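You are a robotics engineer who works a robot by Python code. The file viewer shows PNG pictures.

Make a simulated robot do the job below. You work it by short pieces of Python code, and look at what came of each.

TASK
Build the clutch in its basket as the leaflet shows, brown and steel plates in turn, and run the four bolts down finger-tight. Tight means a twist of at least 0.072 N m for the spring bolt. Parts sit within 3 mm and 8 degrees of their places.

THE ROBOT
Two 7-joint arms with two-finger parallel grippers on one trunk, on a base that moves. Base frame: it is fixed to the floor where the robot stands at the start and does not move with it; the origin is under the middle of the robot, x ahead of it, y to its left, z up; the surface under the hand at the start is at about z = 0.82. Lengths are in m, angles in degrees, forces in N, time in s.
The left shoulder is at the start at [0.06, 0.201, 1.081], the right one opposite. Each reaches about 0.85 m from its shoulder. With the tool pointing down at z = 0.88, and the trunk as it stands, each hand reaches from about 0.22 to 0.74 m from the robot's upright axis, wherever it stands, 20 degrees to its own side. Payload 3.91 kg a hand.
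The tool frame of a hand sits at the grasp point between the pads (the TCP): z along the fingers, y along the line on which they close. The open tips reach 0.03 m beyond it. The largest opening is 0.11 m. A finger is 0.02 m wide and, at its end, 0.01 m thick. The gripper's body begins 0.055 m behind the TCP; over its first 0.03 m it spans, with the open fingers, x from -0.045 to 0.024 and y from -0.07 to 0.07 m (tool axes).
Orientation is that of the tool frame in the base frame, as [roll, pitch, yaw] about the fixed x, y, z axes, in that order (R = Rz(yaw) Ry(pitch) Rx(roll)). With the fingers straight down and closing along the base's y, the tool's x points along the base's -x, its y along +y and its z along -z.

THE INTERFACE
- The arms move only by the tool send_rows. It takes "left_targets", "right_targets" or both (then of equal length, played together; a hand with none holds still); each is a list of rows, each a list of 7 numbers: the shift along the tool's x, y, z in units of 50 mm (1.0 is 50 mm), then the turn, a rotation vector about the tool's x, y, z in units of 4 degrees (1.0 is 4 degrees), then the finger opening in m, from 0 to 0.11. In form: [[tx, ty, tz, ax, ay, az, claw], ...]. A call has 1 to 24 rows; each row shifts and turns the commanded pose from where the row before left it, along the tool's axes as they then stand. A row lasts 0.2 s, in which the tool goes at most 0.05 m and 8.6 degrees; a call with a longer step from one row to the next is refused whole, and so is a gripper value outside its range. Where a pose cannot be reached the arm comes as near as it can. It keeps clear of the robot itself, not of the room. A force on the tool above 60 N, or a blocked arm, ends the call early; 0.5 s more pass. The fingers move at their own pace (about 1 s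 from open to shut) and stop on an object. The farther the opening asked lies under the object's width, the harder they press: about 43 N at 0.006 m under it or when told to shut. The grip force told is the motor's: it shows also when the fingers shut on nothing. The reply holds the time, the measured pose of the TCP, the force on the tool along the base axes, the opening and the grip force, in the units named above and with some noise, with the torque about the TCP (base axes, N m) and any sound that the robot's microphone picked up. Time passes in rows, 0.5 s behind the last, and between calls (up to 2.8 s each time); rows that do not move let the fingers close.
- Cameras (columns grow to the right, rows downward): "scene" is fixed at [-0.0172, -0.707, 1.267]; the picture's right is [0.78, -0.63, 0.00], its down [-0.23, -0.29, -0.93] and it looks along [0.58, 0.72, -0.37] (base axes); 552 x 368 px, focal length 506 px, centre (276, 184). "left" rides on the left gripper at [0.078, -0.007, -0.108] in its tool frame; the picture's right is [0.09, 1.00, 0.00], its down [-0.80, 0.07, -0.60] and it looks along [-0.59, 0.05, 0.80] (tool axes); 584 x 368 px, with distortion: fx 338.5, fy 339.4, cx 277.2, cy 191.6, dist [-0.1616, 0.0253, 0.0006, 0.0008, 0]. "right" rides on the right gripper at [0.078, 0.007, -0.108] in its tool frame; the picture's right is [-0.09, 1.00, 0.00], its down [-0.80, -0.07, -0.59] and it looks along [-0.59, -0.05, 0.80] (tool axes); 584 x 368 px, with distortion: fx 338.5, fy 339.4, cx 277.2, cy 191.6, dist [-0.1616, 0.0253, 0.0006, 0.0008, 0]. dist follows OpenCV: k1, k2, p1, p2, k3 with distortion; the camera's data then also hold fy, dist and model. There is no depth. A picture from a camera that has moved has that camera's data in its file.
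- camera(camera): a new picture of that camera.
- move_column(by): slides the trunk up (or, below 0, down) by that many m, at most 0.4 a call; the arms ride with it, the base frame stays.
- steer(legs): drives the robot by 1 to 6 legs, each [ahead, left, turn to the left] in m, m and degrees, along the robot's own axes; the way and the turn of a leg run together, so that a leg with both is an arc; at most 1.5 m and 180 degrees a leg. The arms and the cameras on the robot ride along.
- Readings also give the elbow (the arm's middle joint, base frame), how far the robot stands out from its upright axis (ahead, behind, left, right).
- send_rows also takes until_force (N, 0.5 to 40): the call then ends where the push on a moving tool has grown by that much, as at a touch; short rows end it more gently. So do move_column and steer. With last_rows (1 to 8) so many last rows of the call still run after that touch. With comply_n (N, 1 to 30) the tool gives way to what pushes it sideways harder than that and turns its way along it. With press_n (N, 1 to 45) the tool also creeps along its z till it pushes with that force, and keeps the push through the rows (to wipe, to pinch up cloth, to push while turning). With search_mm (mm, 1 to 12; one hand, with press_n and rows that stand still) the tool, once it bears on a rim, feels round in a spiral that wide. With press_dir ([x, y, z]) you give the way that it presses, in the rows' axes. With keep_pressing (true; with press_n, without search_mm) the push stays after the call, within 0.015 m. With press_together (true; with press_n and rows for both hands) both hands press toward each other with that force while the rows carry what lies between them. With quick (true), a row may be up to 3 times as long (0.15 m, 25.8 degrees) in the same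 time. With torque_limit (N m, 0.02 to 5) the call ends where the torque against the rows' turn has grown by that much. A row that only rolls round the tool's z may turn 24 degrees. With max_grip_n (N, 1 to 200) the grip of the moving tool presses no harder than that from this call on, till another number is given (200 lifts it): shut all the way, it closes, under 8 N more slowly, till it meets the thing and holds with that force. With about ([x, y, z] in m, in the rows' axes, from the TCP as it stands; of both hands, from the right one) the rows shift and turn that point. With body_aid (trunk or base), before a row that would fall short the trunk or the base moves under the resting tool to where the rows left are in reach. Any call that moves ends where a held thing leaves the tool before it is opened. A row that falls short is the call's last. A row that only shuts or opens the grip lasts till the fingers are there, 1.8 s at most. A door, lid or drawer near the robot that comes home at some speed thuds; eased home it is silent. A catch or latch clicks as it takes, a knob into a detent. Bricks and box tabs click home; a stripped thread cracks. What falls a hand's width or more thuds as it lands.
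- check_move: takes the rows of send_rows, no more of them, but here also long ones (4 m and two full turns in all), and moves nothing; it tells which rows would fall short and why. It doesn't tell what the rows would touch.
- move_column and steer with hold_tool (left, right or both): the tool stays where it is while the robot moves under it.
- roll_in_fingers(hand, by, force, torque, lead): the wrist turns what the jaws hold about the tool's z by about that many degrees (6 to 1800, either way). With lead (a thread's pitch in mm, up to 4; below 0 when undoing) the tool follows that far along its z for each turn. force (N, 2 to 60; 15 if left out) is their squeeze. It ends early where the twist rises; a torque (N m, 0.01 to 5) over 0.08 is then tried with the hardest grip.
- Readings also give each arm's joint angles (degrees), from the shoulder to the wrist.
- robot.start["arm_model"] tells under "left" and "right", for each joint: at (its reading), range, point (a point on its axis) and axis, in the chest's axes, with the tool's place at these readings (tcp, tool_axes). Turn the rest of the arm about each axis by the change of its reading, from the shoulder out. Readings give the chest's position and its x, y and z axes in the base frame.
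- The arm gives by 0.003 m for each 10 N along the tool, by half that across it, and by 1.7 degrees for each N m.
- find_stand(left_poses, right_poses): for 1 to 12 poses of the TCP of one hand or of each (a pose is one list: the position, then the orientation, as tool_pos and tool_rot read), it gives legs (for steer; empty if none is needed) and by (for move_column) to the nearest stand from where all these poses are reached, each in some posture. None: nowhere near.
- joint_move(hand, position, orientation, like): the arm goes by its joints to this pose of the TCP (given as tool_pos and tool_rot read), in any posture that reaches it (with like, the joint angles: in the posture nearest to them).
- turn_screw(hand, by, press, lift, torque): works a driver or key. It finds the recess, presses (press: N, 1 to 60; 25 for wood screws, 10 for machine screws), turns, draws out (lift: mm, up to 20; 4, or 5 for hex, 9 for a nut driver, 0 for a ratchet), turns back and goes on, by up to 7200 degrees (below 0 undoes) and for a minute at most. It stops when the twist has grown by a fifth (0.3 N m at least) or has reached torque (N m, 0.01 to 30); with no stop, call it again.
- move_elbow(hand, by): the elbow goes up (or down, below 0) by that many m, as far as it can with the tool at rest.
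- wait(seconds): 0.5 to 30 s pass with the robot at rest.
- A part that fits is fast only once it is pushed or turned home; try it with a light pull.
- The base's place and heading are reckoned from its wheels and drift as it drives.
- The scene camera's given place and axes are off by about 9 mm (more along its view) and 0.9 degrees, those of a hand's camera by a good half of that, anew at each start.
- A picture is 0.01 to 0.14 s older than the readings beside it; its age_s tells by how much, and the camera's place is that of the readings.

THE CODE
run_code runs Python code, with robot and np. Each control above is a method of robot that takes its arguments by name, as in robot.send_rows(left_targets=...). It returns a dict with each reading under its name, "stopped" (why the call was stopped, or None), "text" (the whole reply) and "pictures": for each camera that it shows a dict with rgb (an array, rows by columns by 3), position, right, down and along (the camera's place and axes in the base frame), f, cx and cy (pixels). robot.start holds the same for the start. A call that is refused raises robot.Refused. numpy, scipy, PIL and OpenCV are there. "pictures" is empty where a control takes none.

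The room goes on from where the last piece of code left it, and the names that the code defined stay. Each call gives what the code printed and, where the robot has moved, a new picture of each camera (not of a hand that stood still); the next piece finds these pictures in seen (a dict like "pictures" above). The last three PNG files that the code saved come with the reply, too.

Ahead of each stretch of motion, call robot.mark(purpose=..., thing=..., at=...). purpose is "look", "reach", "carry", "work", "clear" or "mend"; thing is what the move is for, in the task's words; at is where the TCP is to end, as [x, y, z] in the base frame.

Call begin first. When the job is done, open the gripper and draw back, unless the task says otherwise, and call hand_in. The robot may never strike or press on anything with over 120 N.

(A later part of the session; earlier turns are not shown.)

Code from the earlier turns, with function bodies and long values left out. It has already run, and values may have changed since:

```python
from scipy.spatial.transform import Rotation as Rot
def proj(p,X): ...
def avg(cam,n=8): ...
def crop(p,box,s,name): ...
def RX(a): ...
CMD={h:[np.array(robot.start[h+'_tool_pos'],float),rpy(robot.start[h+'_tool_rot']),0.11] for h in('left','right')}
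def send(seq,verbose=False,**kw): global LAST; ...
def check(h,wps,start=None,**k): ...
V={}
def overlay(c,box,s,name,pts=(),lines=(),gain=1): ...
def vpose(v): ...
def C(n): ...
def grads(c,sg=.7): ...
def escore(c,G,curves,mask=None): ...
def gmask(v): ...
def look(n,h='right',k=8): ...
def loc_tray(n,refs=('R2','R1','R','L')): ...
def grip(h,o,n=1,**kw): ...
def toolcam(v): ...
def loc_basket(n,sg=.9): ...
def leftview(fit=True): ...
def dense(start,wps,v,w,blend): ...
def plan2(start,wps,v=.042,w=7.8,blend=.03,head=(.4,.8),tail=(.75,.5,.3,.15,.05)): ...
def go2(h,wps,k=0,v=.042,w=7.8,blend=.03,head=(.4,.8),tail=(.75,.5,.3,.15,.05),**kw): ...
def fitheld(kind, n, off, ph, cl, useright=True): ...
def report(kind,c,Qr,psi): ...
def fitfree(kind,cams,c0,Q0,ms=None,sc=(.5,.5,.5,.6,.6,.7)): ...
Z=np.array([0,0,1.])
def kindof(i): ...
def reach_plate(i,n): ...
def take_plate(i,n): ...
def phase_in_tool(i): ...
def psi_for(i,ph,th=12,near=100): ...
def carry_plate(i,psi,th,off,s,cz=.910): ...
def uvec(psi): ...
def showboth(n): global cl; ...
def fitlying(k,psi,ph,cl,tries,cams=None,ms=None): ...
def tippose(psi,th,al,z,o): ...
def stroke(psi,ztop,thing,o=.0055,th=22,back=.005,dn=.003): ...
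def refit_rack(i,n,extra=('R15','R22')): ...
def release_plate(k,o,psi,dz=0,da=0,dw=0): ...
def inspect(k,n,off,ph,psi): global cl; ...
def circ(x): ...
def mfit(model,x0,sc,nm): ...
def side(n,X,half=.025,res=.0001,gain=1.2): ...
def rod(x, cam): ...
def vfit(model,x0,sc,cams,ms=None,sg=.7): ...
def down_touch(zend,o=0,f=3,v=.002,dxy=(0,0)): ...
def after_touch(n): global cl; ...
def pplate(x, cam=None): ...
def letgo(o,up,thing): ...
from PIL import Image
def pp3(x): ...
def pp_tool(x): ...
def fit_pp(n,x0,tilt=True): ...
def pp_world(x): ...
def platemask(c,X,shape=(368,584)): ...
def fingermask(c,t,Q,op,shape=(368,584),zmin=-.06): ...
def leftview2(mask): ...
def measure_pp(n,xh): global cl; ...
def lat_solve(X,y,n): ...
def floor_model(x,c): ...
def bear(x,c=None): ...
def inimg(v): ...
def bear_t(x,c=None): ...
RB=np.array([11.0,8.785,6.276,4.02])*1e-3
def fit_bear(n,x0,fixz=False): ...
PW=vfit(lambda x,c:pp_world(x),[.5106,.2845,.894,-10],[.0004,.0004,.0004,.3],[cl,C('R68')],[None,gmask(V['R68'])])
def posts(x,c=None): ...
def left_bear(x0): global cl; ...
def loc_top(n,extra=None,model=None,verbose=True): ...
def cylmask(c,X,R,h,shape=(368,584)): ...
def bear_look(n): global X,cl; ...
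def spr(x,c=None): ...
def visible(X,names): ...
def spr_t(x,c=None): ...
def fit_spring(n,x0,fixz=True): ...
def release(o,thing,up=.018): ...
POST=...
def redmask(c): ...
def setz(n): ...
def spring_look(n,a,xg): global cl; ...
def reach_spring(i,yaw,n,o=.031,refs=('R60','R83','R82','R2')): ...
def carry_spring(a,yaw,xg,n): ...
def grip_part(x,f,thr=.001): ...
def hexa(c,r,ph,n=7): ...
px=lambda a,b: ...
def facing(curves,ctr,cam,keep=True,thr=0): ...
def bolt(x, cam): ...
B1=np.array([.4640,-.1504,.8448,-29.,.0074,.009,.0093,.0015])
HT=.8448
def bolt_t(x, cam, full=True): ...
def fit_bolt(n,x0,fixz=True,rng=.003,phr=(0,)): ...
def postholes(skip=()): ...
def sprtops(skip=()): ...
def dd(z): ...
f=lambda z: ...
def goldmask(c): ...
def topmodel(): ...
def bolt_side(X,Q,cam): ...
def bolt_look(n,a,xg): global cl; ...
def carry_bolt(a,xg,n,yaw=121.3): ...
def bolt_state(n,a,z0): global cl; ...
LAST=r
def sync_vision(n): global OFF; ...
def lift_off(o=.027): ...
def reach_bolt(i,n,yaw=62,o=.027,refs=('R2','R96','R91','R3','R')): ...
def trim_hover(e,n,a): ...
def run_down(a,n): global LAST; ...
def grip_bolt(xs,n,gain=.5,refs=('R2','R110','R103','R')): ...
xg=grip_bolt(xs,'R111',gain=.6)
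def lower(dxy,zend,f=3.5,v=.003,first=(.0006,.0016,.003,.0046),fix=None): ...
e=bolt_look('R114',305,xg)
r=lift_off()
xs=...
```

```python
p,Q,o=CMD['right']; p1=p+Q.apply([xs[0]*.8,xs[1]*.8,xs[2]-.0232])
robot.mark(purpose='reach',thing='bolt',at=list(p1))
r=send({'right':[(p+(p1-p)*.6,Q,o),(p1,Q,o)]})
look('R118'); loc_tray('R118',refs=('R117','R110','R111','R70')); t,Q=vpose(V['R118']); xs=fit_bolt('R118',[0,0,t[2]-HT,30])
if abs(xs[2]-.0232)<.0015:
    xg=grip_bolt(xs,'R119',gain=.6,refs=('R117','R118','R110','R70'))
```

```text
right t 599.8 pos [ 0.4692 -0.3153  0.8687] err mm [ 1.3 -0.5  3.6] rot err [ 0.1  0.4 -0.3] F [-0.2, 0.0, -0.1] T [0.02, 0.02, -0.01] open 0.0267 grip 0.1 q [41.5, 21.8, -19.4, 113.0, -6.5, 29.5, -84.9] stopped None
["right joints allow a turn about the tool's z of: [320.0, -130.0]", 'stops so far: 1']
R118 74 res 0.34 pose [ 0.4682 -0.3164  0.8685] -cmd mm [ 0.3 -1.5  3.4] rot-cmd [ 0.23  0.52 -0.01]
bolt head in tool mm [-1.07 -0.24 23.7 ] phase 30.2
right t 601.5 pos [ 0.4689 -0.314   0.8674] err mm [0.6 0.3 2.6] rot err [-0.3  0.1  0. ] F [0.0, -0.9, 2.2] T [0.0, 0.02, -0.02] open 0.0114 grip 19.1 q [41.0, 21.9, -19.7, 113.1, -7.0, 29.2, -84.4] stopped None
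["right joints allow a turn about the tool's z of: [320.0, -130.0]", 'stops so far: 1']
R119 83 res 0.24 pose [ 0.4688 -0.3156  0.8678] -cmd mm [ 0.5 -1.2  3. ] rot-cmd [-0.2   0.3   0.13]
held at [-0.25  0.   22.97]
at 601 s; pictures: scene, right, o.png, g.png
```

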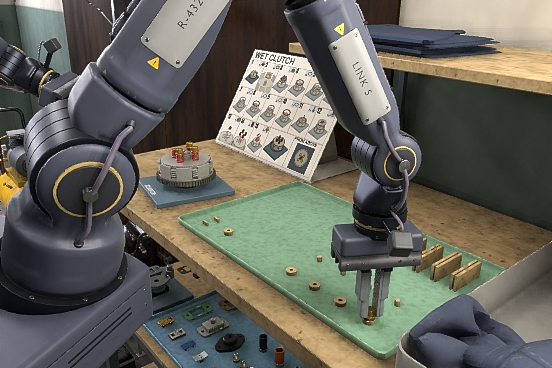

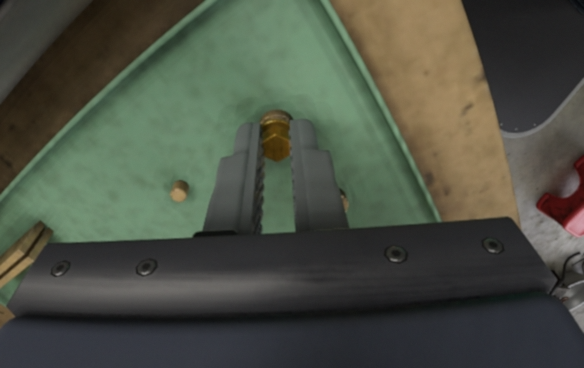

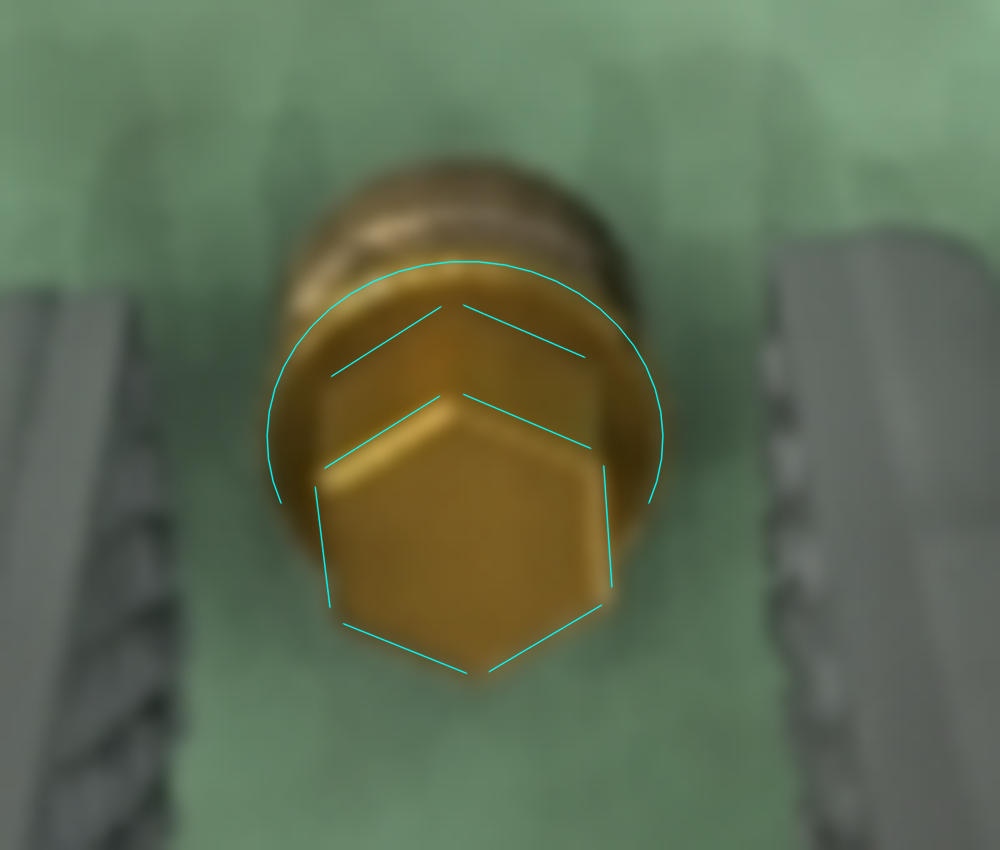

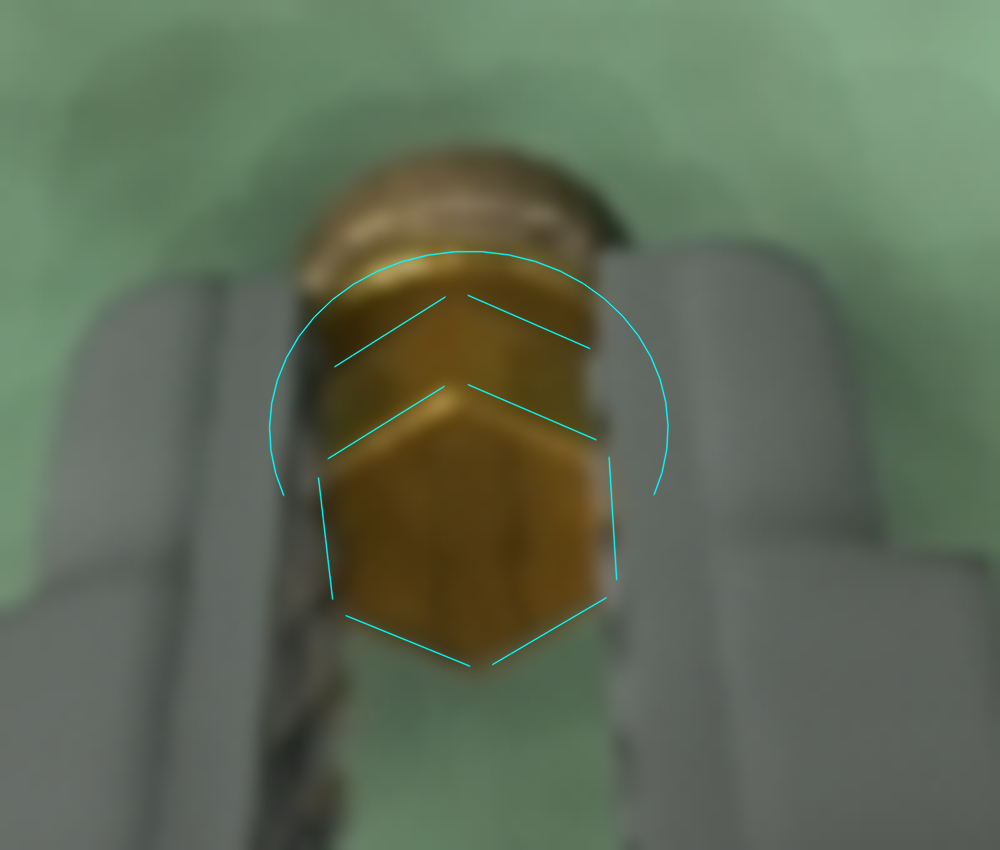

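```python
xg[0]=-.00035; OFF=np.array([-.0005,-.0002,.0014])
e=carry_bolt(125,xg,'R120')
if not LAST['stopped'] and .0006<np.linalg.norm(e[:2])<.004: e=trim_hover(e,('R120','R121'),125)
```

```text
right t 607.9 pos [0.4989 0.3045 0.9606] err mm [ 2.5 -0.2  1.4] rot err [-0.2 -0.1 -0.1] F [-0.3, 0.7, -0.6] T [-0.05, 0.0, 0.0] open 0.0113 grip 18.7 q [-20.6, 61.6, 6.8, 57.8, -25.6, 71.3, -56.0] stopped None
["right joints allow a turn about the tool's z of: [260.0, -130.0]", 'stops so far: 1']
R120 pose [0.4984 0.3044 0.96  ] -cmd mm [ 1.9 -0.3  0.8] rot-cmd [-0.03  0.1  -0.2 ]
R120 pose [0.4983 0.3042 0.9601] -cmd mm [ 1.9 -0.5  0.9]
left d mm [-0.05  0.47 -0.15]
bolt tip - post mm [ 2.31 -0.35  3.02]
right t 608.5 pos [0.4957 0.3052 0.9594] err mm [0.8 0.3 1.2] rot err [-0.2 -0.1 -0.1] F [0.2, -0.5, -0.9] T [-0.02, 0.0, 0.01] open 0.0113 grip 19.3 q [-20.7, 61.6, 6.7, 58.3, -25.7, 71.0, -55.7] stopped None
["right joints allow a turn about the tool's z of: [260.0, -130.0]", 'stops so far: 1']
R121 pose [0.4963 0.3044 0.9586] -cmd mm [ 1.3 -0.5  0.4] rot-cmd [-0.09  0.1  -0.18]
R121 pose [0.4962 0.3042 0.9585] -cmd mm [ 1.3 -0.7  0.4]
left d mm [-0.05  0.44 -0.16]
bolt tip - post mm [ 0.18 -0.34  1.44]
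at 609 s; pictures: scene, right, o.png, l.png
```

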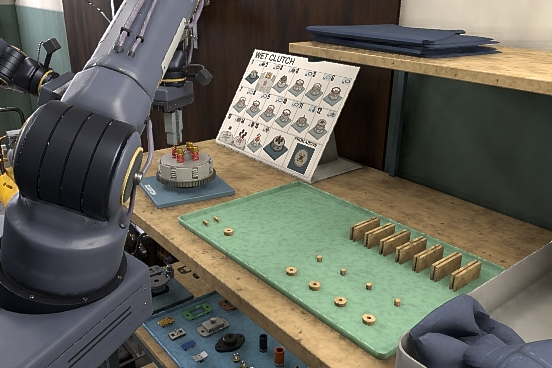

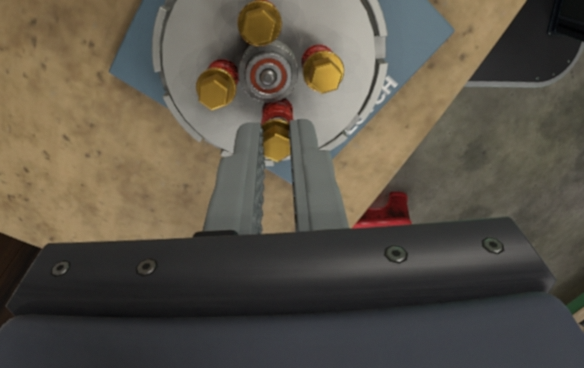

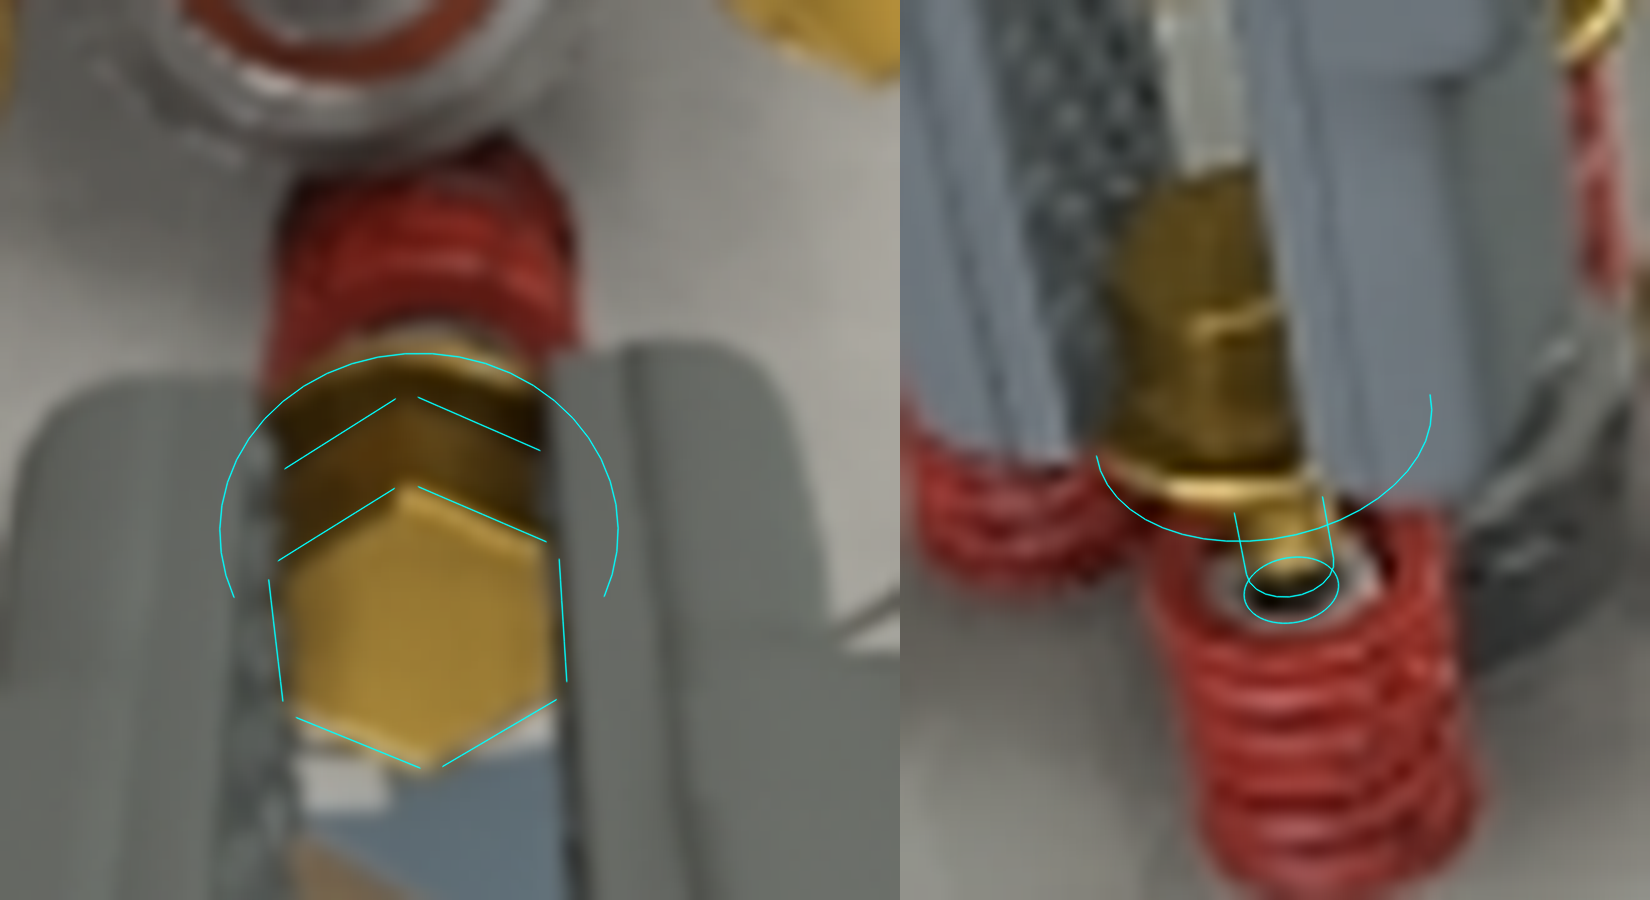

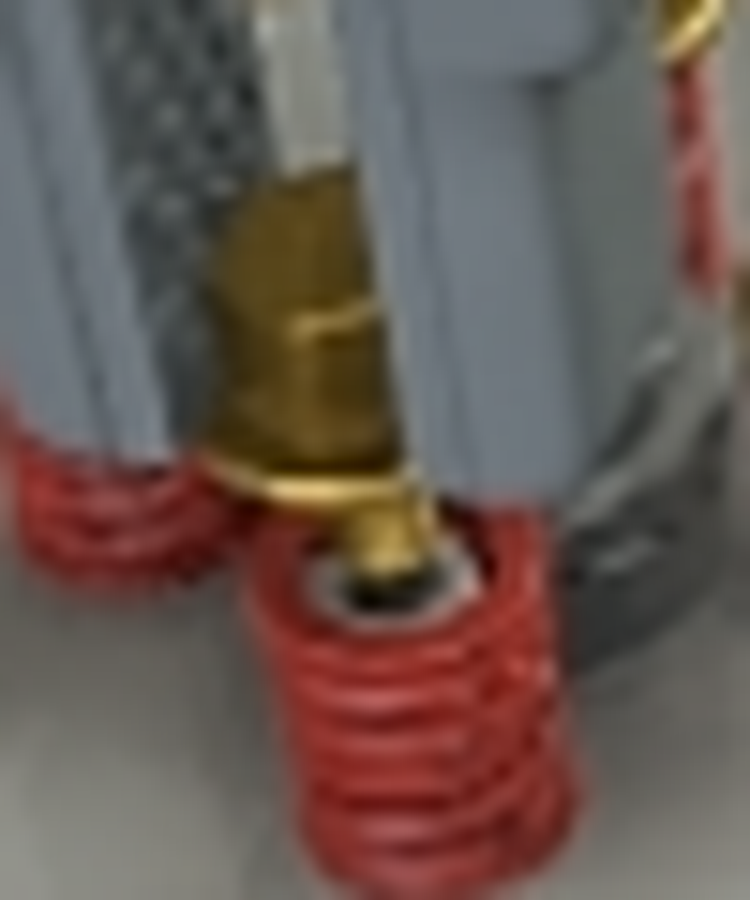

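```python
r=lower(np.array([0,.0004]),0.9455,f=3,v=.0015,first=(.0005,.0016,.003,.0042))
e=bolt_look('R122',125,xg); setz('R122')
if e[2]<-.004:
    x=run_down(125,'R123')
    if not LAST['stopped'] and x[2]<.9275: x=run_down(125,'R124')
```

```text
right t 610.9 pos [0.4961 0.3059 0.9505] err mm [1.2 0.6 5. ] rot err [-0.3 -0.2 -0.1] F [-0.1, -2.0, -1.0] T [-0.07, -0.01, 0.02] open 0.0113 grip 19.1 q [-20.6, 62.2, 6.6, 58.5, -25.8, 70.1, -55.5] stopped stopped in row 9 (right hand): the force on the tool changed by as much as was asked; the commanded pose now lies on the row's line, as far along as the tool got
["right joints allow a turn about the tool's z of: [260.0, -130.0]", 'stops so far: 1', "stopped in row 9 (right hand): the force on the tool changed by as much as was asked; the commanded pose now lies on the row's line, as far along as the tool got"]
R122 pose [0.4959 0.3049 0.9509] -cmd mm [ 1.  -0.4  5.4] rot-cmd [-0.12  0.04 -0.08]
R122 pose [0.4957 0.3048 0.9508] -cmd mm [ 0.8 -0.5  5.3]
left d mm [ 0.07  0.3  -0.19]
bolt tip - post mm [-0.28  0.2  -6.32]
t: 668.9
right_tool_pos: [0.4965, 0.3036, 0.9497]
right_tool_rot: [-179.5, -0.4, 60.9]
right_force: [-0.3, -1.5, 0.6]
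right_mean force: [0.3, 0.31, -0.18]
right_wrist_torque: [-0.06, 0.0, 0.01]
right_opening: 0.0197
right_grasp_force: 0.0
right_joint angles: [-40.7, 67.4, -39.0, 59.4, 19.0, 67.7, 161.8]
right_elbow: [0.2851, 0.0987, 1.2727]
stops so far: 1
fingers rolled: 1140.0
strokes: 7
R123 pose [0.4963 0.3047 0.9476] -cmd mm [ 1.4 -0.6 -3.1] rot-cmd [  0.64  -0.42 119.68]
R123 pose [0.4962 0.3046 0.9476] -cmd mm [ 1.3 -0.7 -3.2]
left d mm [-0.18  0.58 -0.18]
head top z 0.9261 phase 41.8 tool [0.4962 0.3046 0.9476] yaw 241.0 tool-post mm [ 0.5 -0.2] tips above flange mm 0.5
t: 701.5
right_tool_pos: [0.4954, 0.3053, 0.9475]
right_tool_rot: [179.5, -0.1, 158.4]
right_force: [-0.3, 0.1, 0.5]
right_mean force: [-0.66, -0.23, 0.1]
right_wrist_torque: [-0.03, -0.02, 0.0]
right_opening: 0.0197
right_grasp_force: 0.2
right_joint angles: [-32.4, 63.2, -19.3, 59.5, -1.1, 65.8, 74.8]
right_elbow: [0.326, 0.0715, 1.2762]
stops so far: 1
fingers rolled: 311.0
strokes: 4
stopped: the twist at the wrist rose to the torque asked for
R124 pose [0.496  0.3049 0.9465] -cmd mm [ 1.1 -0.5 -4.3] rot-cmd [   0.32    0.67 -142.97]
R124 pose [0.4959 0.3048 0.9465] -cmd mm [ 1.  -0.5 -4.2]
left d mm [-0.29  0.75 -0.18]
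head top z 0.9244 phase 21.1 tool [0.4959 0.3048 0.9465] yaw 338.3 tool-post mm [0.2 0. ] tips above flange mm 1.2
at 702 s; pictures: scene, right, o.png, l.png
```

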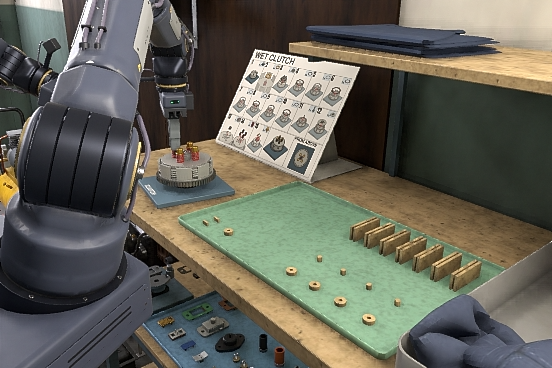

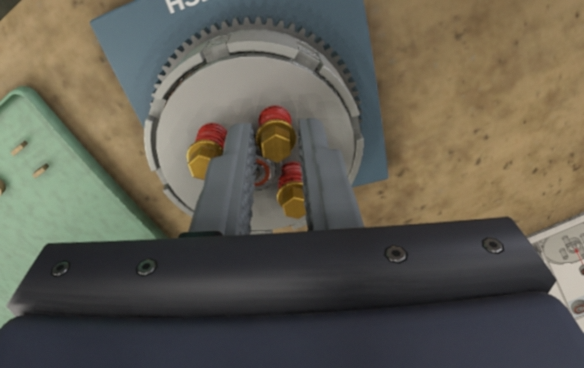

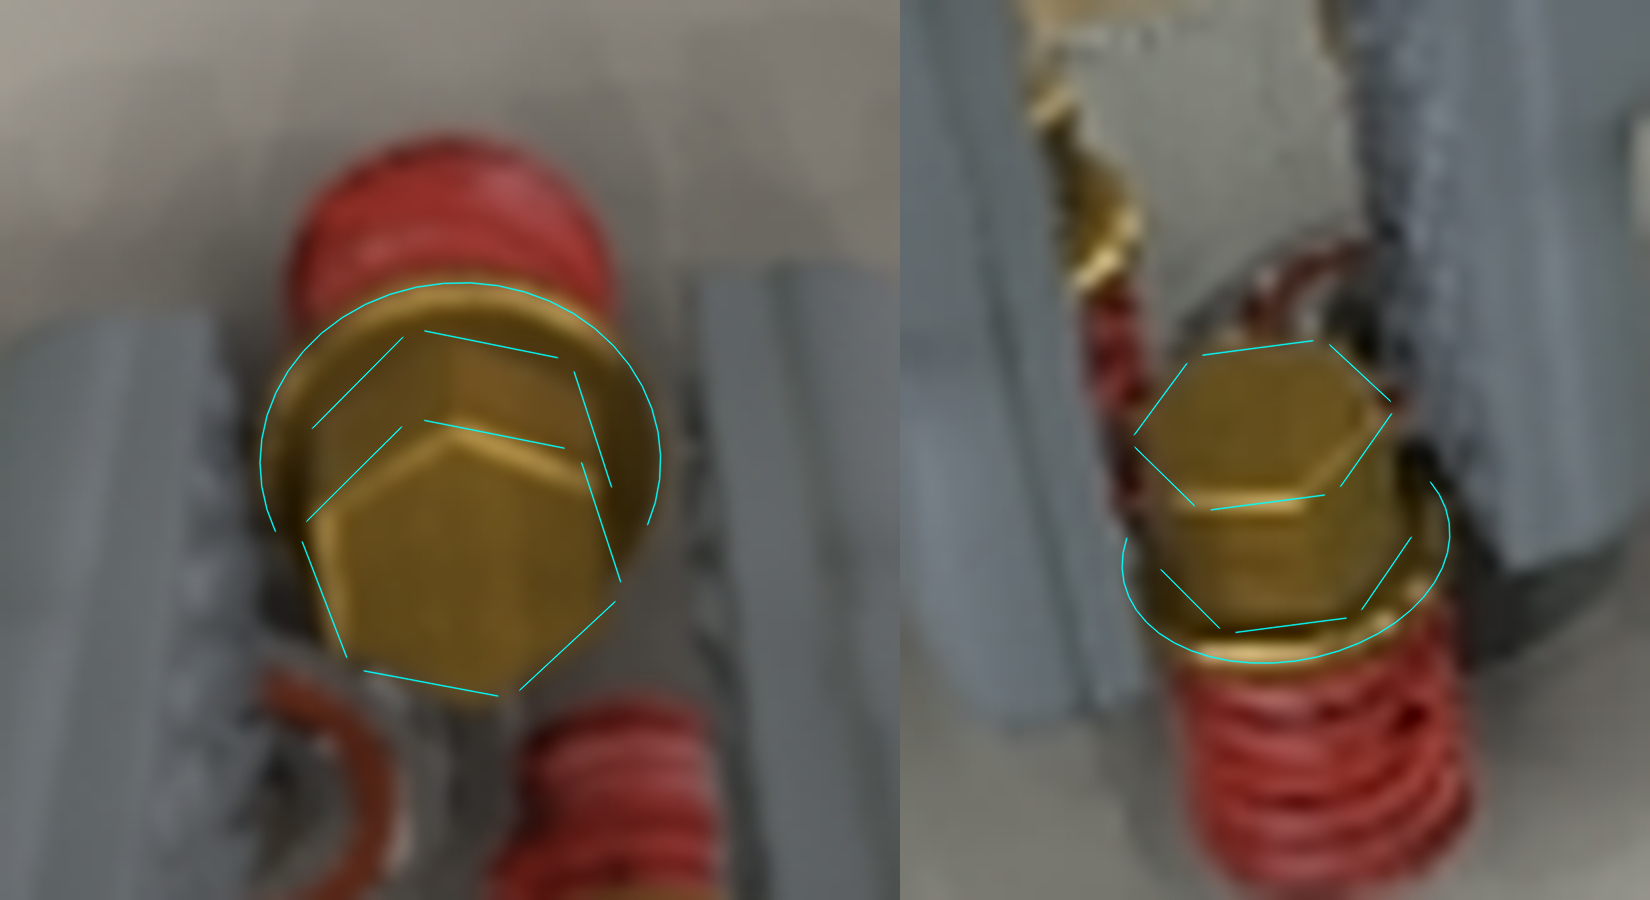

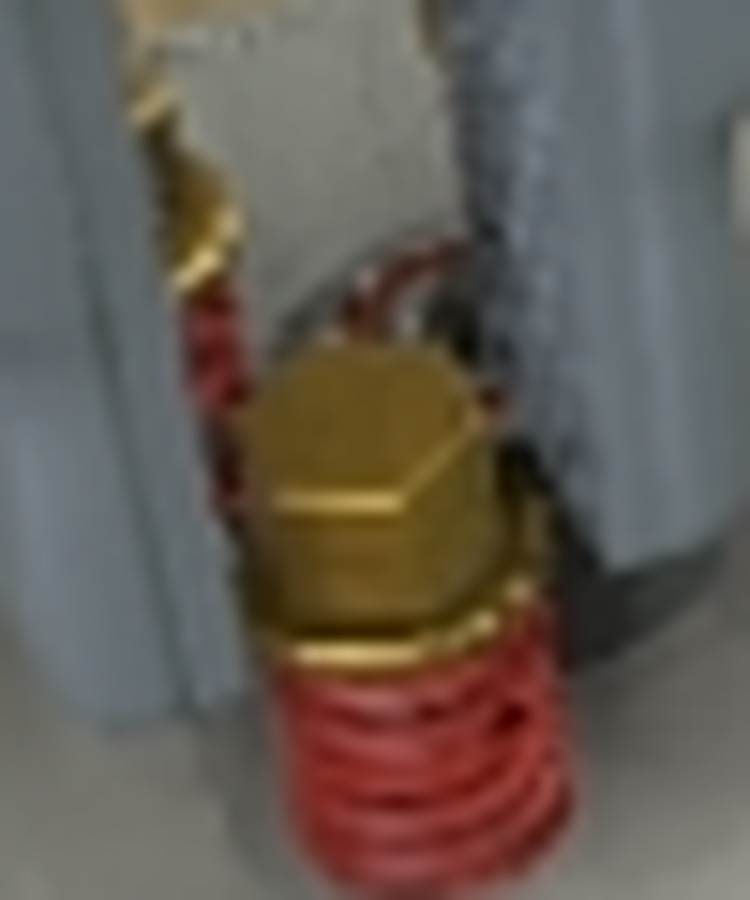

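```python
DONE=[35,215,305,125]
sync_vision('R124')
p,Q,o0=CMD['right']; pe=p+[0,-.012,.065]
robot.mark(purpose='clear',thing='bolt',at=list(pe))
r=send({'right':[(p+Z*.003,Q,o0),(p+Z*.012,Q,o0),(p+Z*.028,Q,o0),(p+[0,-.004,.046],Q,.06),(p+[0,-.009,.059],Q,.09),(pe,Q,.11)]})
look('R125'); loc_basket('R125'); c=C('R125'); loc_top('R125',goldmask(c)); c=C('R125'); m=gmask(V['R125'])
cl=leftview(); lines=[]
mod=lambda x,c:bolt(np.r_[x,B1[4:7],0],c)
for a in POST:
    x=vfit(mod,[*POST[a][:2],.9245,20],[.0003,.0003,.0004,3],[c,cl],[m,None]); lines+=mod(x,c)
    print(a,'off mm',np.round((x[:2]-POST[a][:2])*1e3,1),'top z',x[2].round(4),'phase',x[3].round(1))
pw=vfit(lambda x,c:pp_world(x)[:1]+pp_world(x)[5:6],[PW[0],PW[1],PW[2],PW[3]],[.0004,.0004,.0004,0],[c,cl],[m*goldmask(c)*redmask(c),goldmask(cl)*redmask(cl)]); print('pressure plate',pw[:3])
bz=vfit(lambda x,c:bear_t(np.r_[x,RB])[1:3],[PW[0],PW[1],.9094],[.0003,.0003,.0004],[c,cl],[m,goldmask(cl)]); print('bearing',bz)
u=proj(c,np.array([[.51,.2845,.90]]))[0].astype(int); crop(c,(u[0]-120,max(0,u[1]-120),u[0]+120,u[1]+110),4.5,'/tmp/o.png')
crop(cl,(160,20,360,180),7,'/tmp/l.png')
```

```text
right t 703.3 pos [0.4958 0.293  1.0125] err mm [-0.1  0.2  1. ] rot err [-0.2 -0.1  0.1] F [-0.2, -0.1, 0.1] T [0.01, -0.01, -0.01] open 0.11 grip 0.0 q [-34.0, 57.3, -19.9, 58.2, -1.8, 73.3, 74.4] stopped None
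["right joints allow a turn about the tool's z of: [110.0, -270.0]", 'stops so far: 1']
R125 pose [0.4964 0.2935 1.0114] -cmd mm [ 0.5  0.7 -0.1] rot-cmd [-0.15  0.01 -0.06]
R125 pose [0.4961 0.2935 1.0114] -cmd mm [ 0.2  0.7 -0.1]
35 off mm [-0.7  0.3] top z 0.925 phase 16.5
125 off mm [-0.1 -0. ] top z 0.9241 phase 8.7
215 off mm [-0.1  0.9] top z 0.9242 phase 19.2
305 off mm [-0.3  0.2] top z 0.9243 phase 13.3
pressure plate [0.5106 0.2846 0.8936]
bearing [0.5104 0.2846 0.91  ]
at 703 s; pictures: scene, right, o.png, l.png
```

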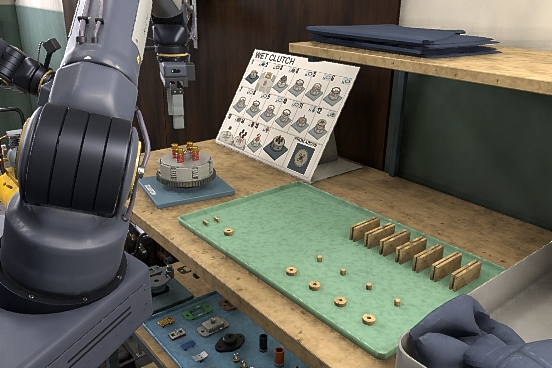

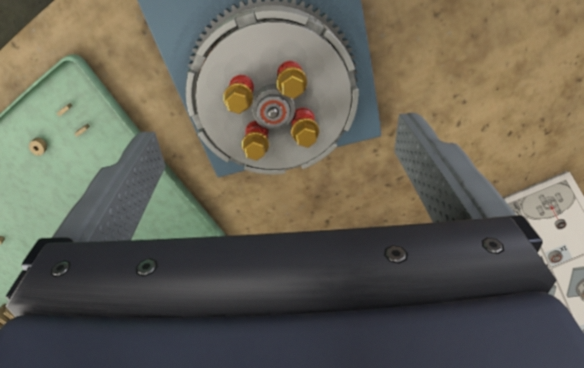

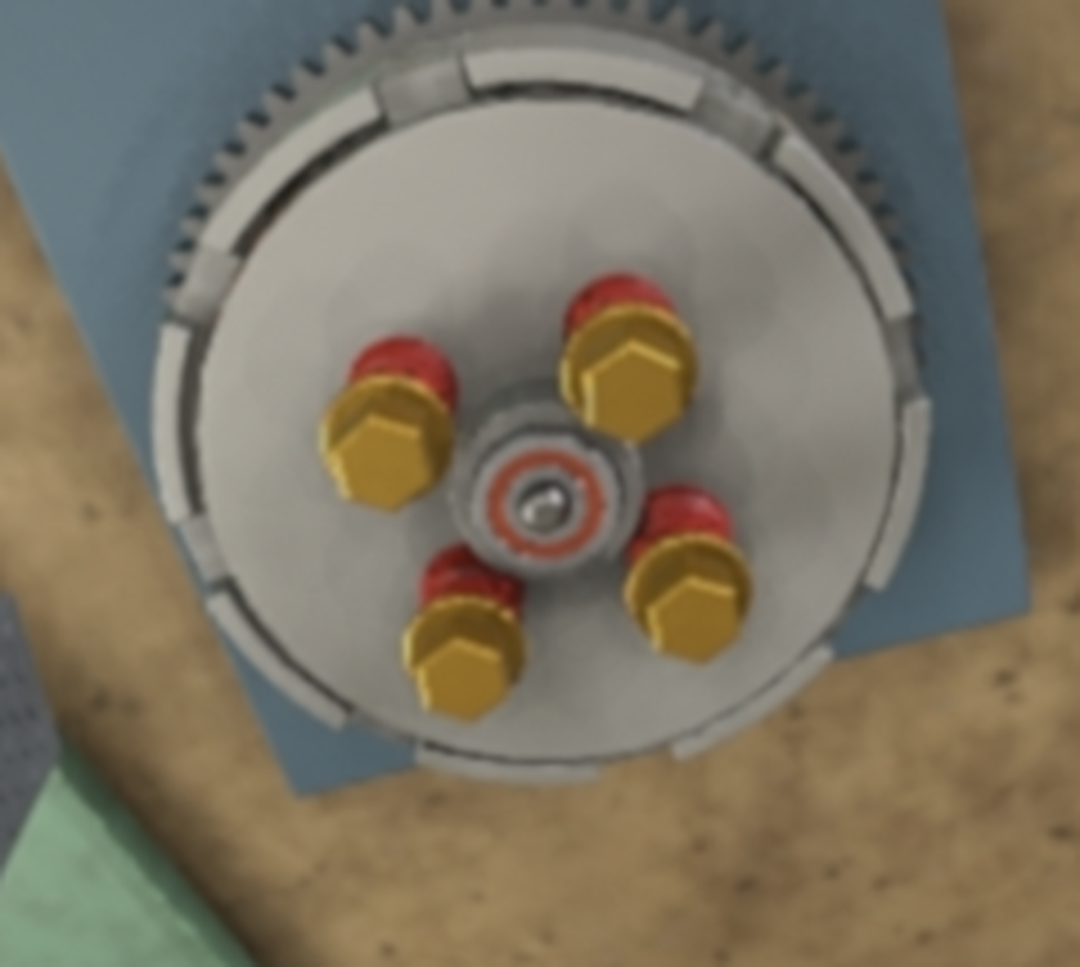

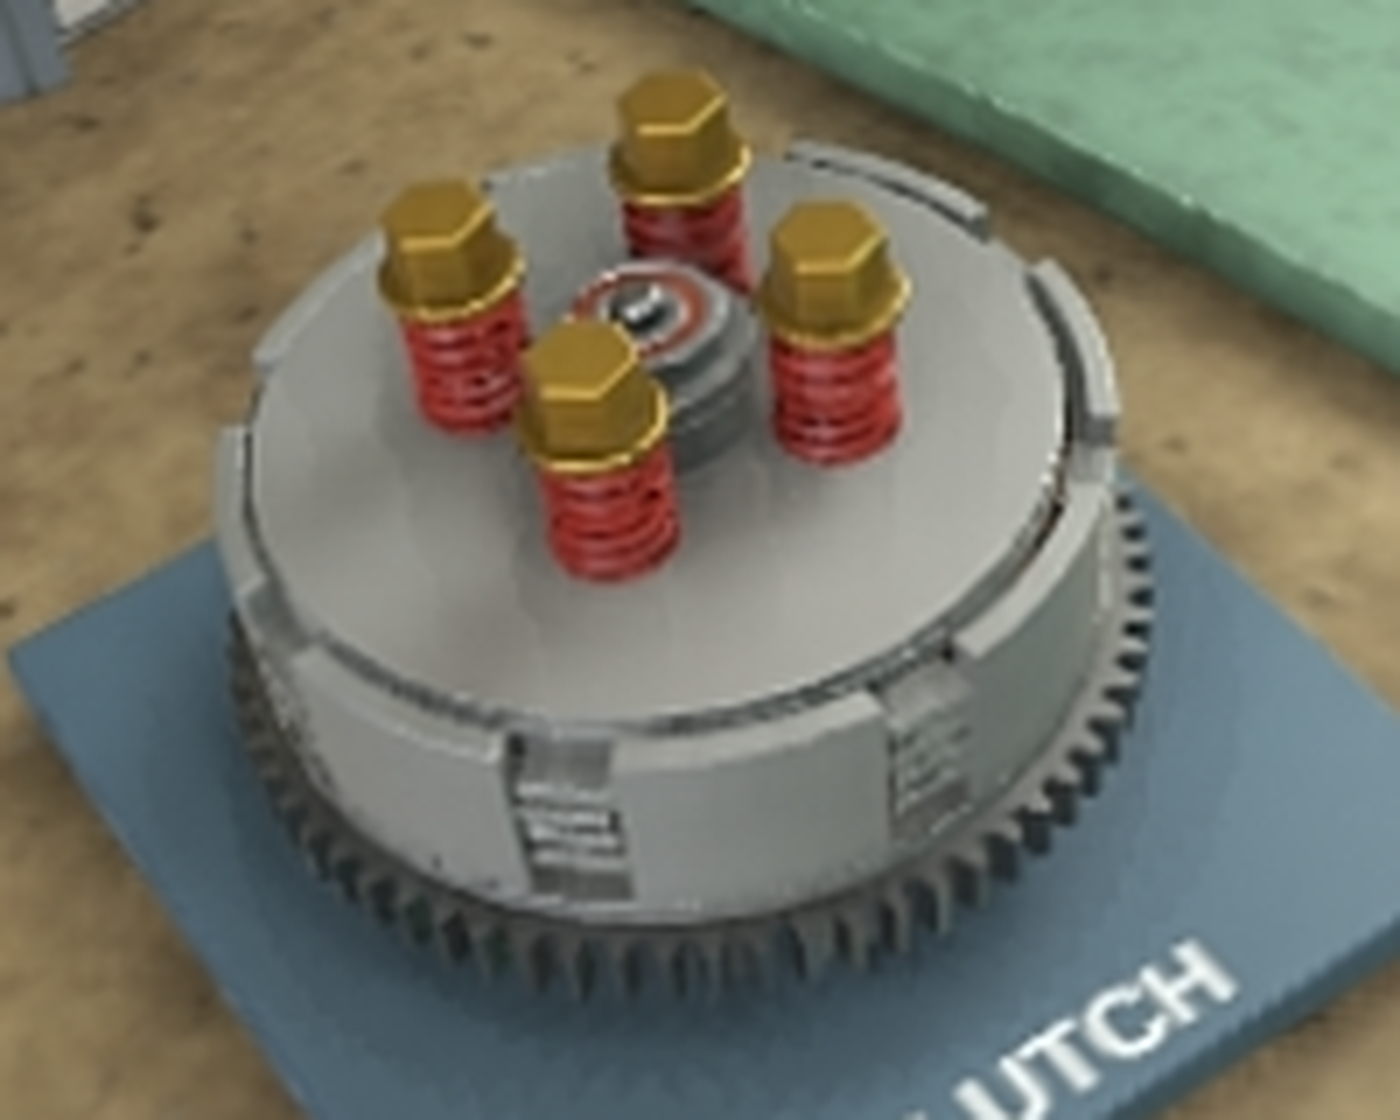

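```python
p,Q,o=CMD['right']; pe=np.array([0.45,0.15,1.05])
c_=check('right',[(pe,Q,.11)])
if 'every row' in c_['text']:
    robot.mark(purpose='clear',thing='clutch',at=list(pe))
    r=go2('right',[(pe,Q,.11)],v=.035,tail=(.7,.4,.15))
cl=leftview(); crop(cl,(160,20,360,180),6,'/tmp/l.png')
s=avg('scene',6); Image.fromarray(s['rgb']).resize((1104,736),Image.LANCZOS).save('/tmp/s.png')
```

```text
every row is in reach
right t 705.1 pos [0.4492 0.1514 1.0508] err mm [-0.8  1.4  0.8] rot err [-0.1 -0.1  0.1] F [0.6, -0.2, 0.4] T [0.02, 0.0, 0.02] open 0.11 grip 0.0 q [-38.6, 31.1, -24.2, 92.5, -7.4, 64.3, 72.5] stopped None
["right joints allow a turn about the tool's z of: [150.0, -270.0]", 'stops so far: 1']
at 705 s; pictures: scene, right, l.png, s.png
```

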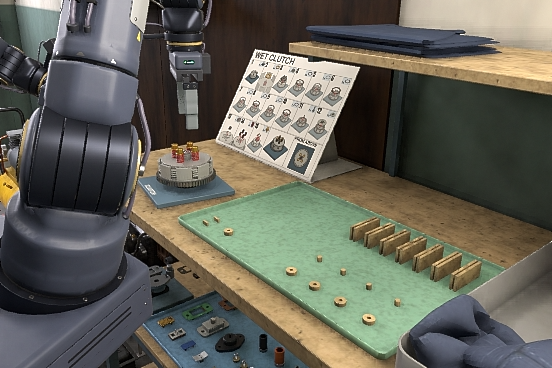

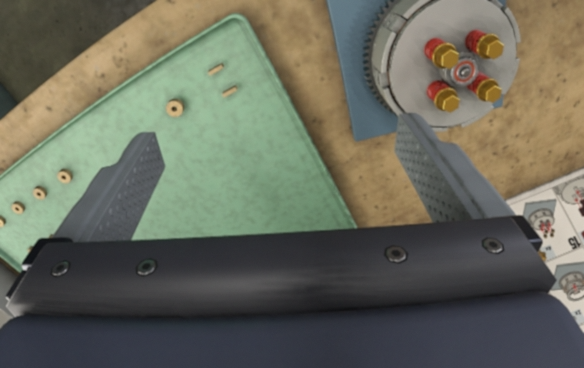

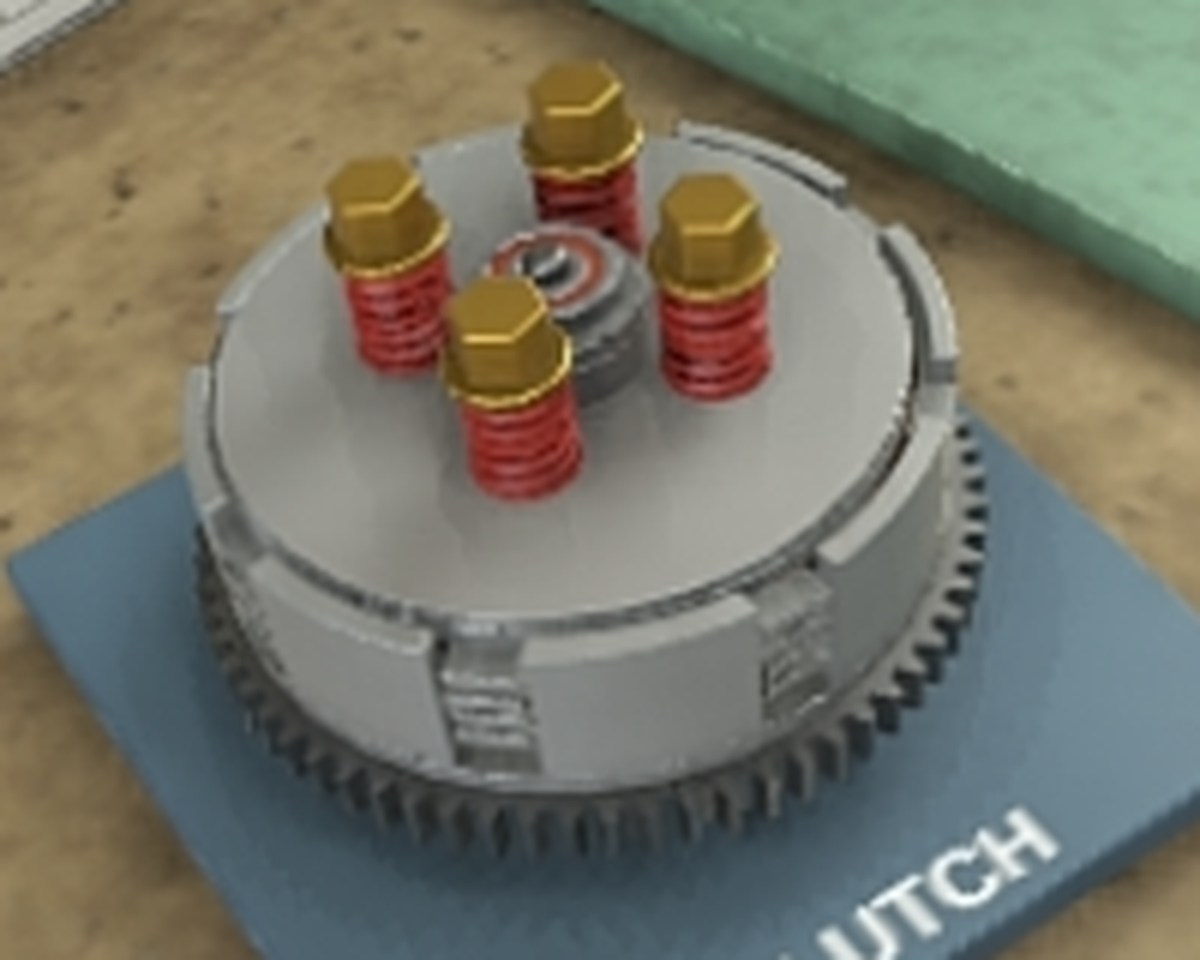

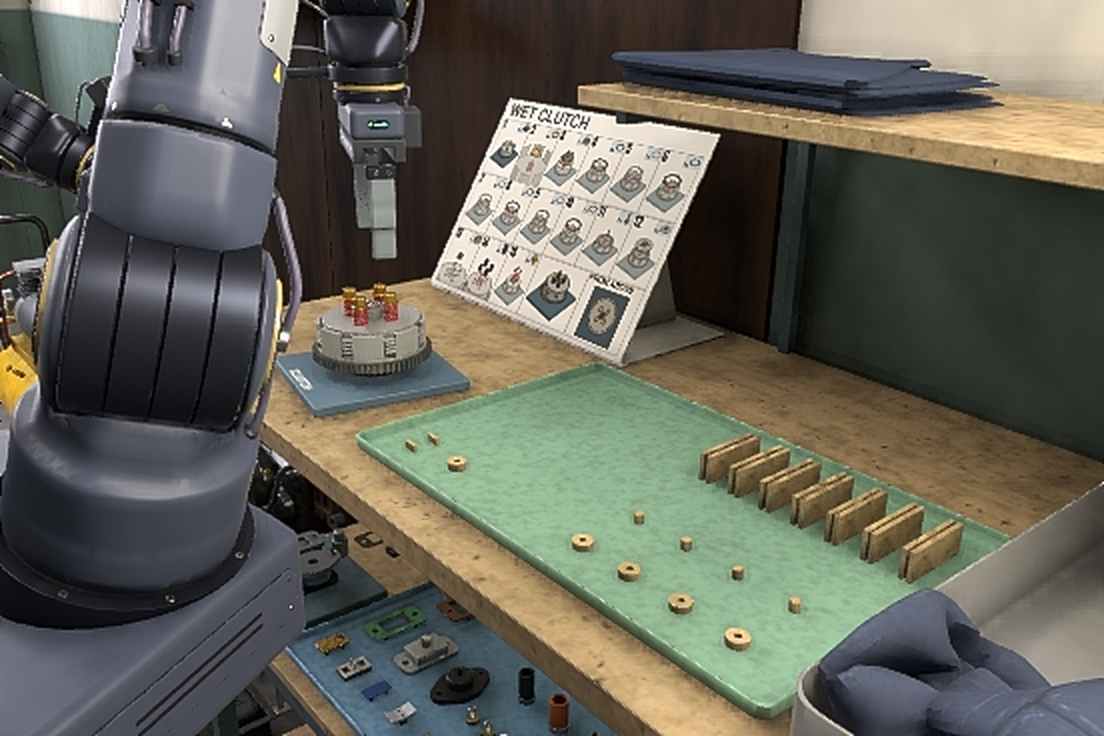

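Request:
hand_in()

```text
Handed in.
```

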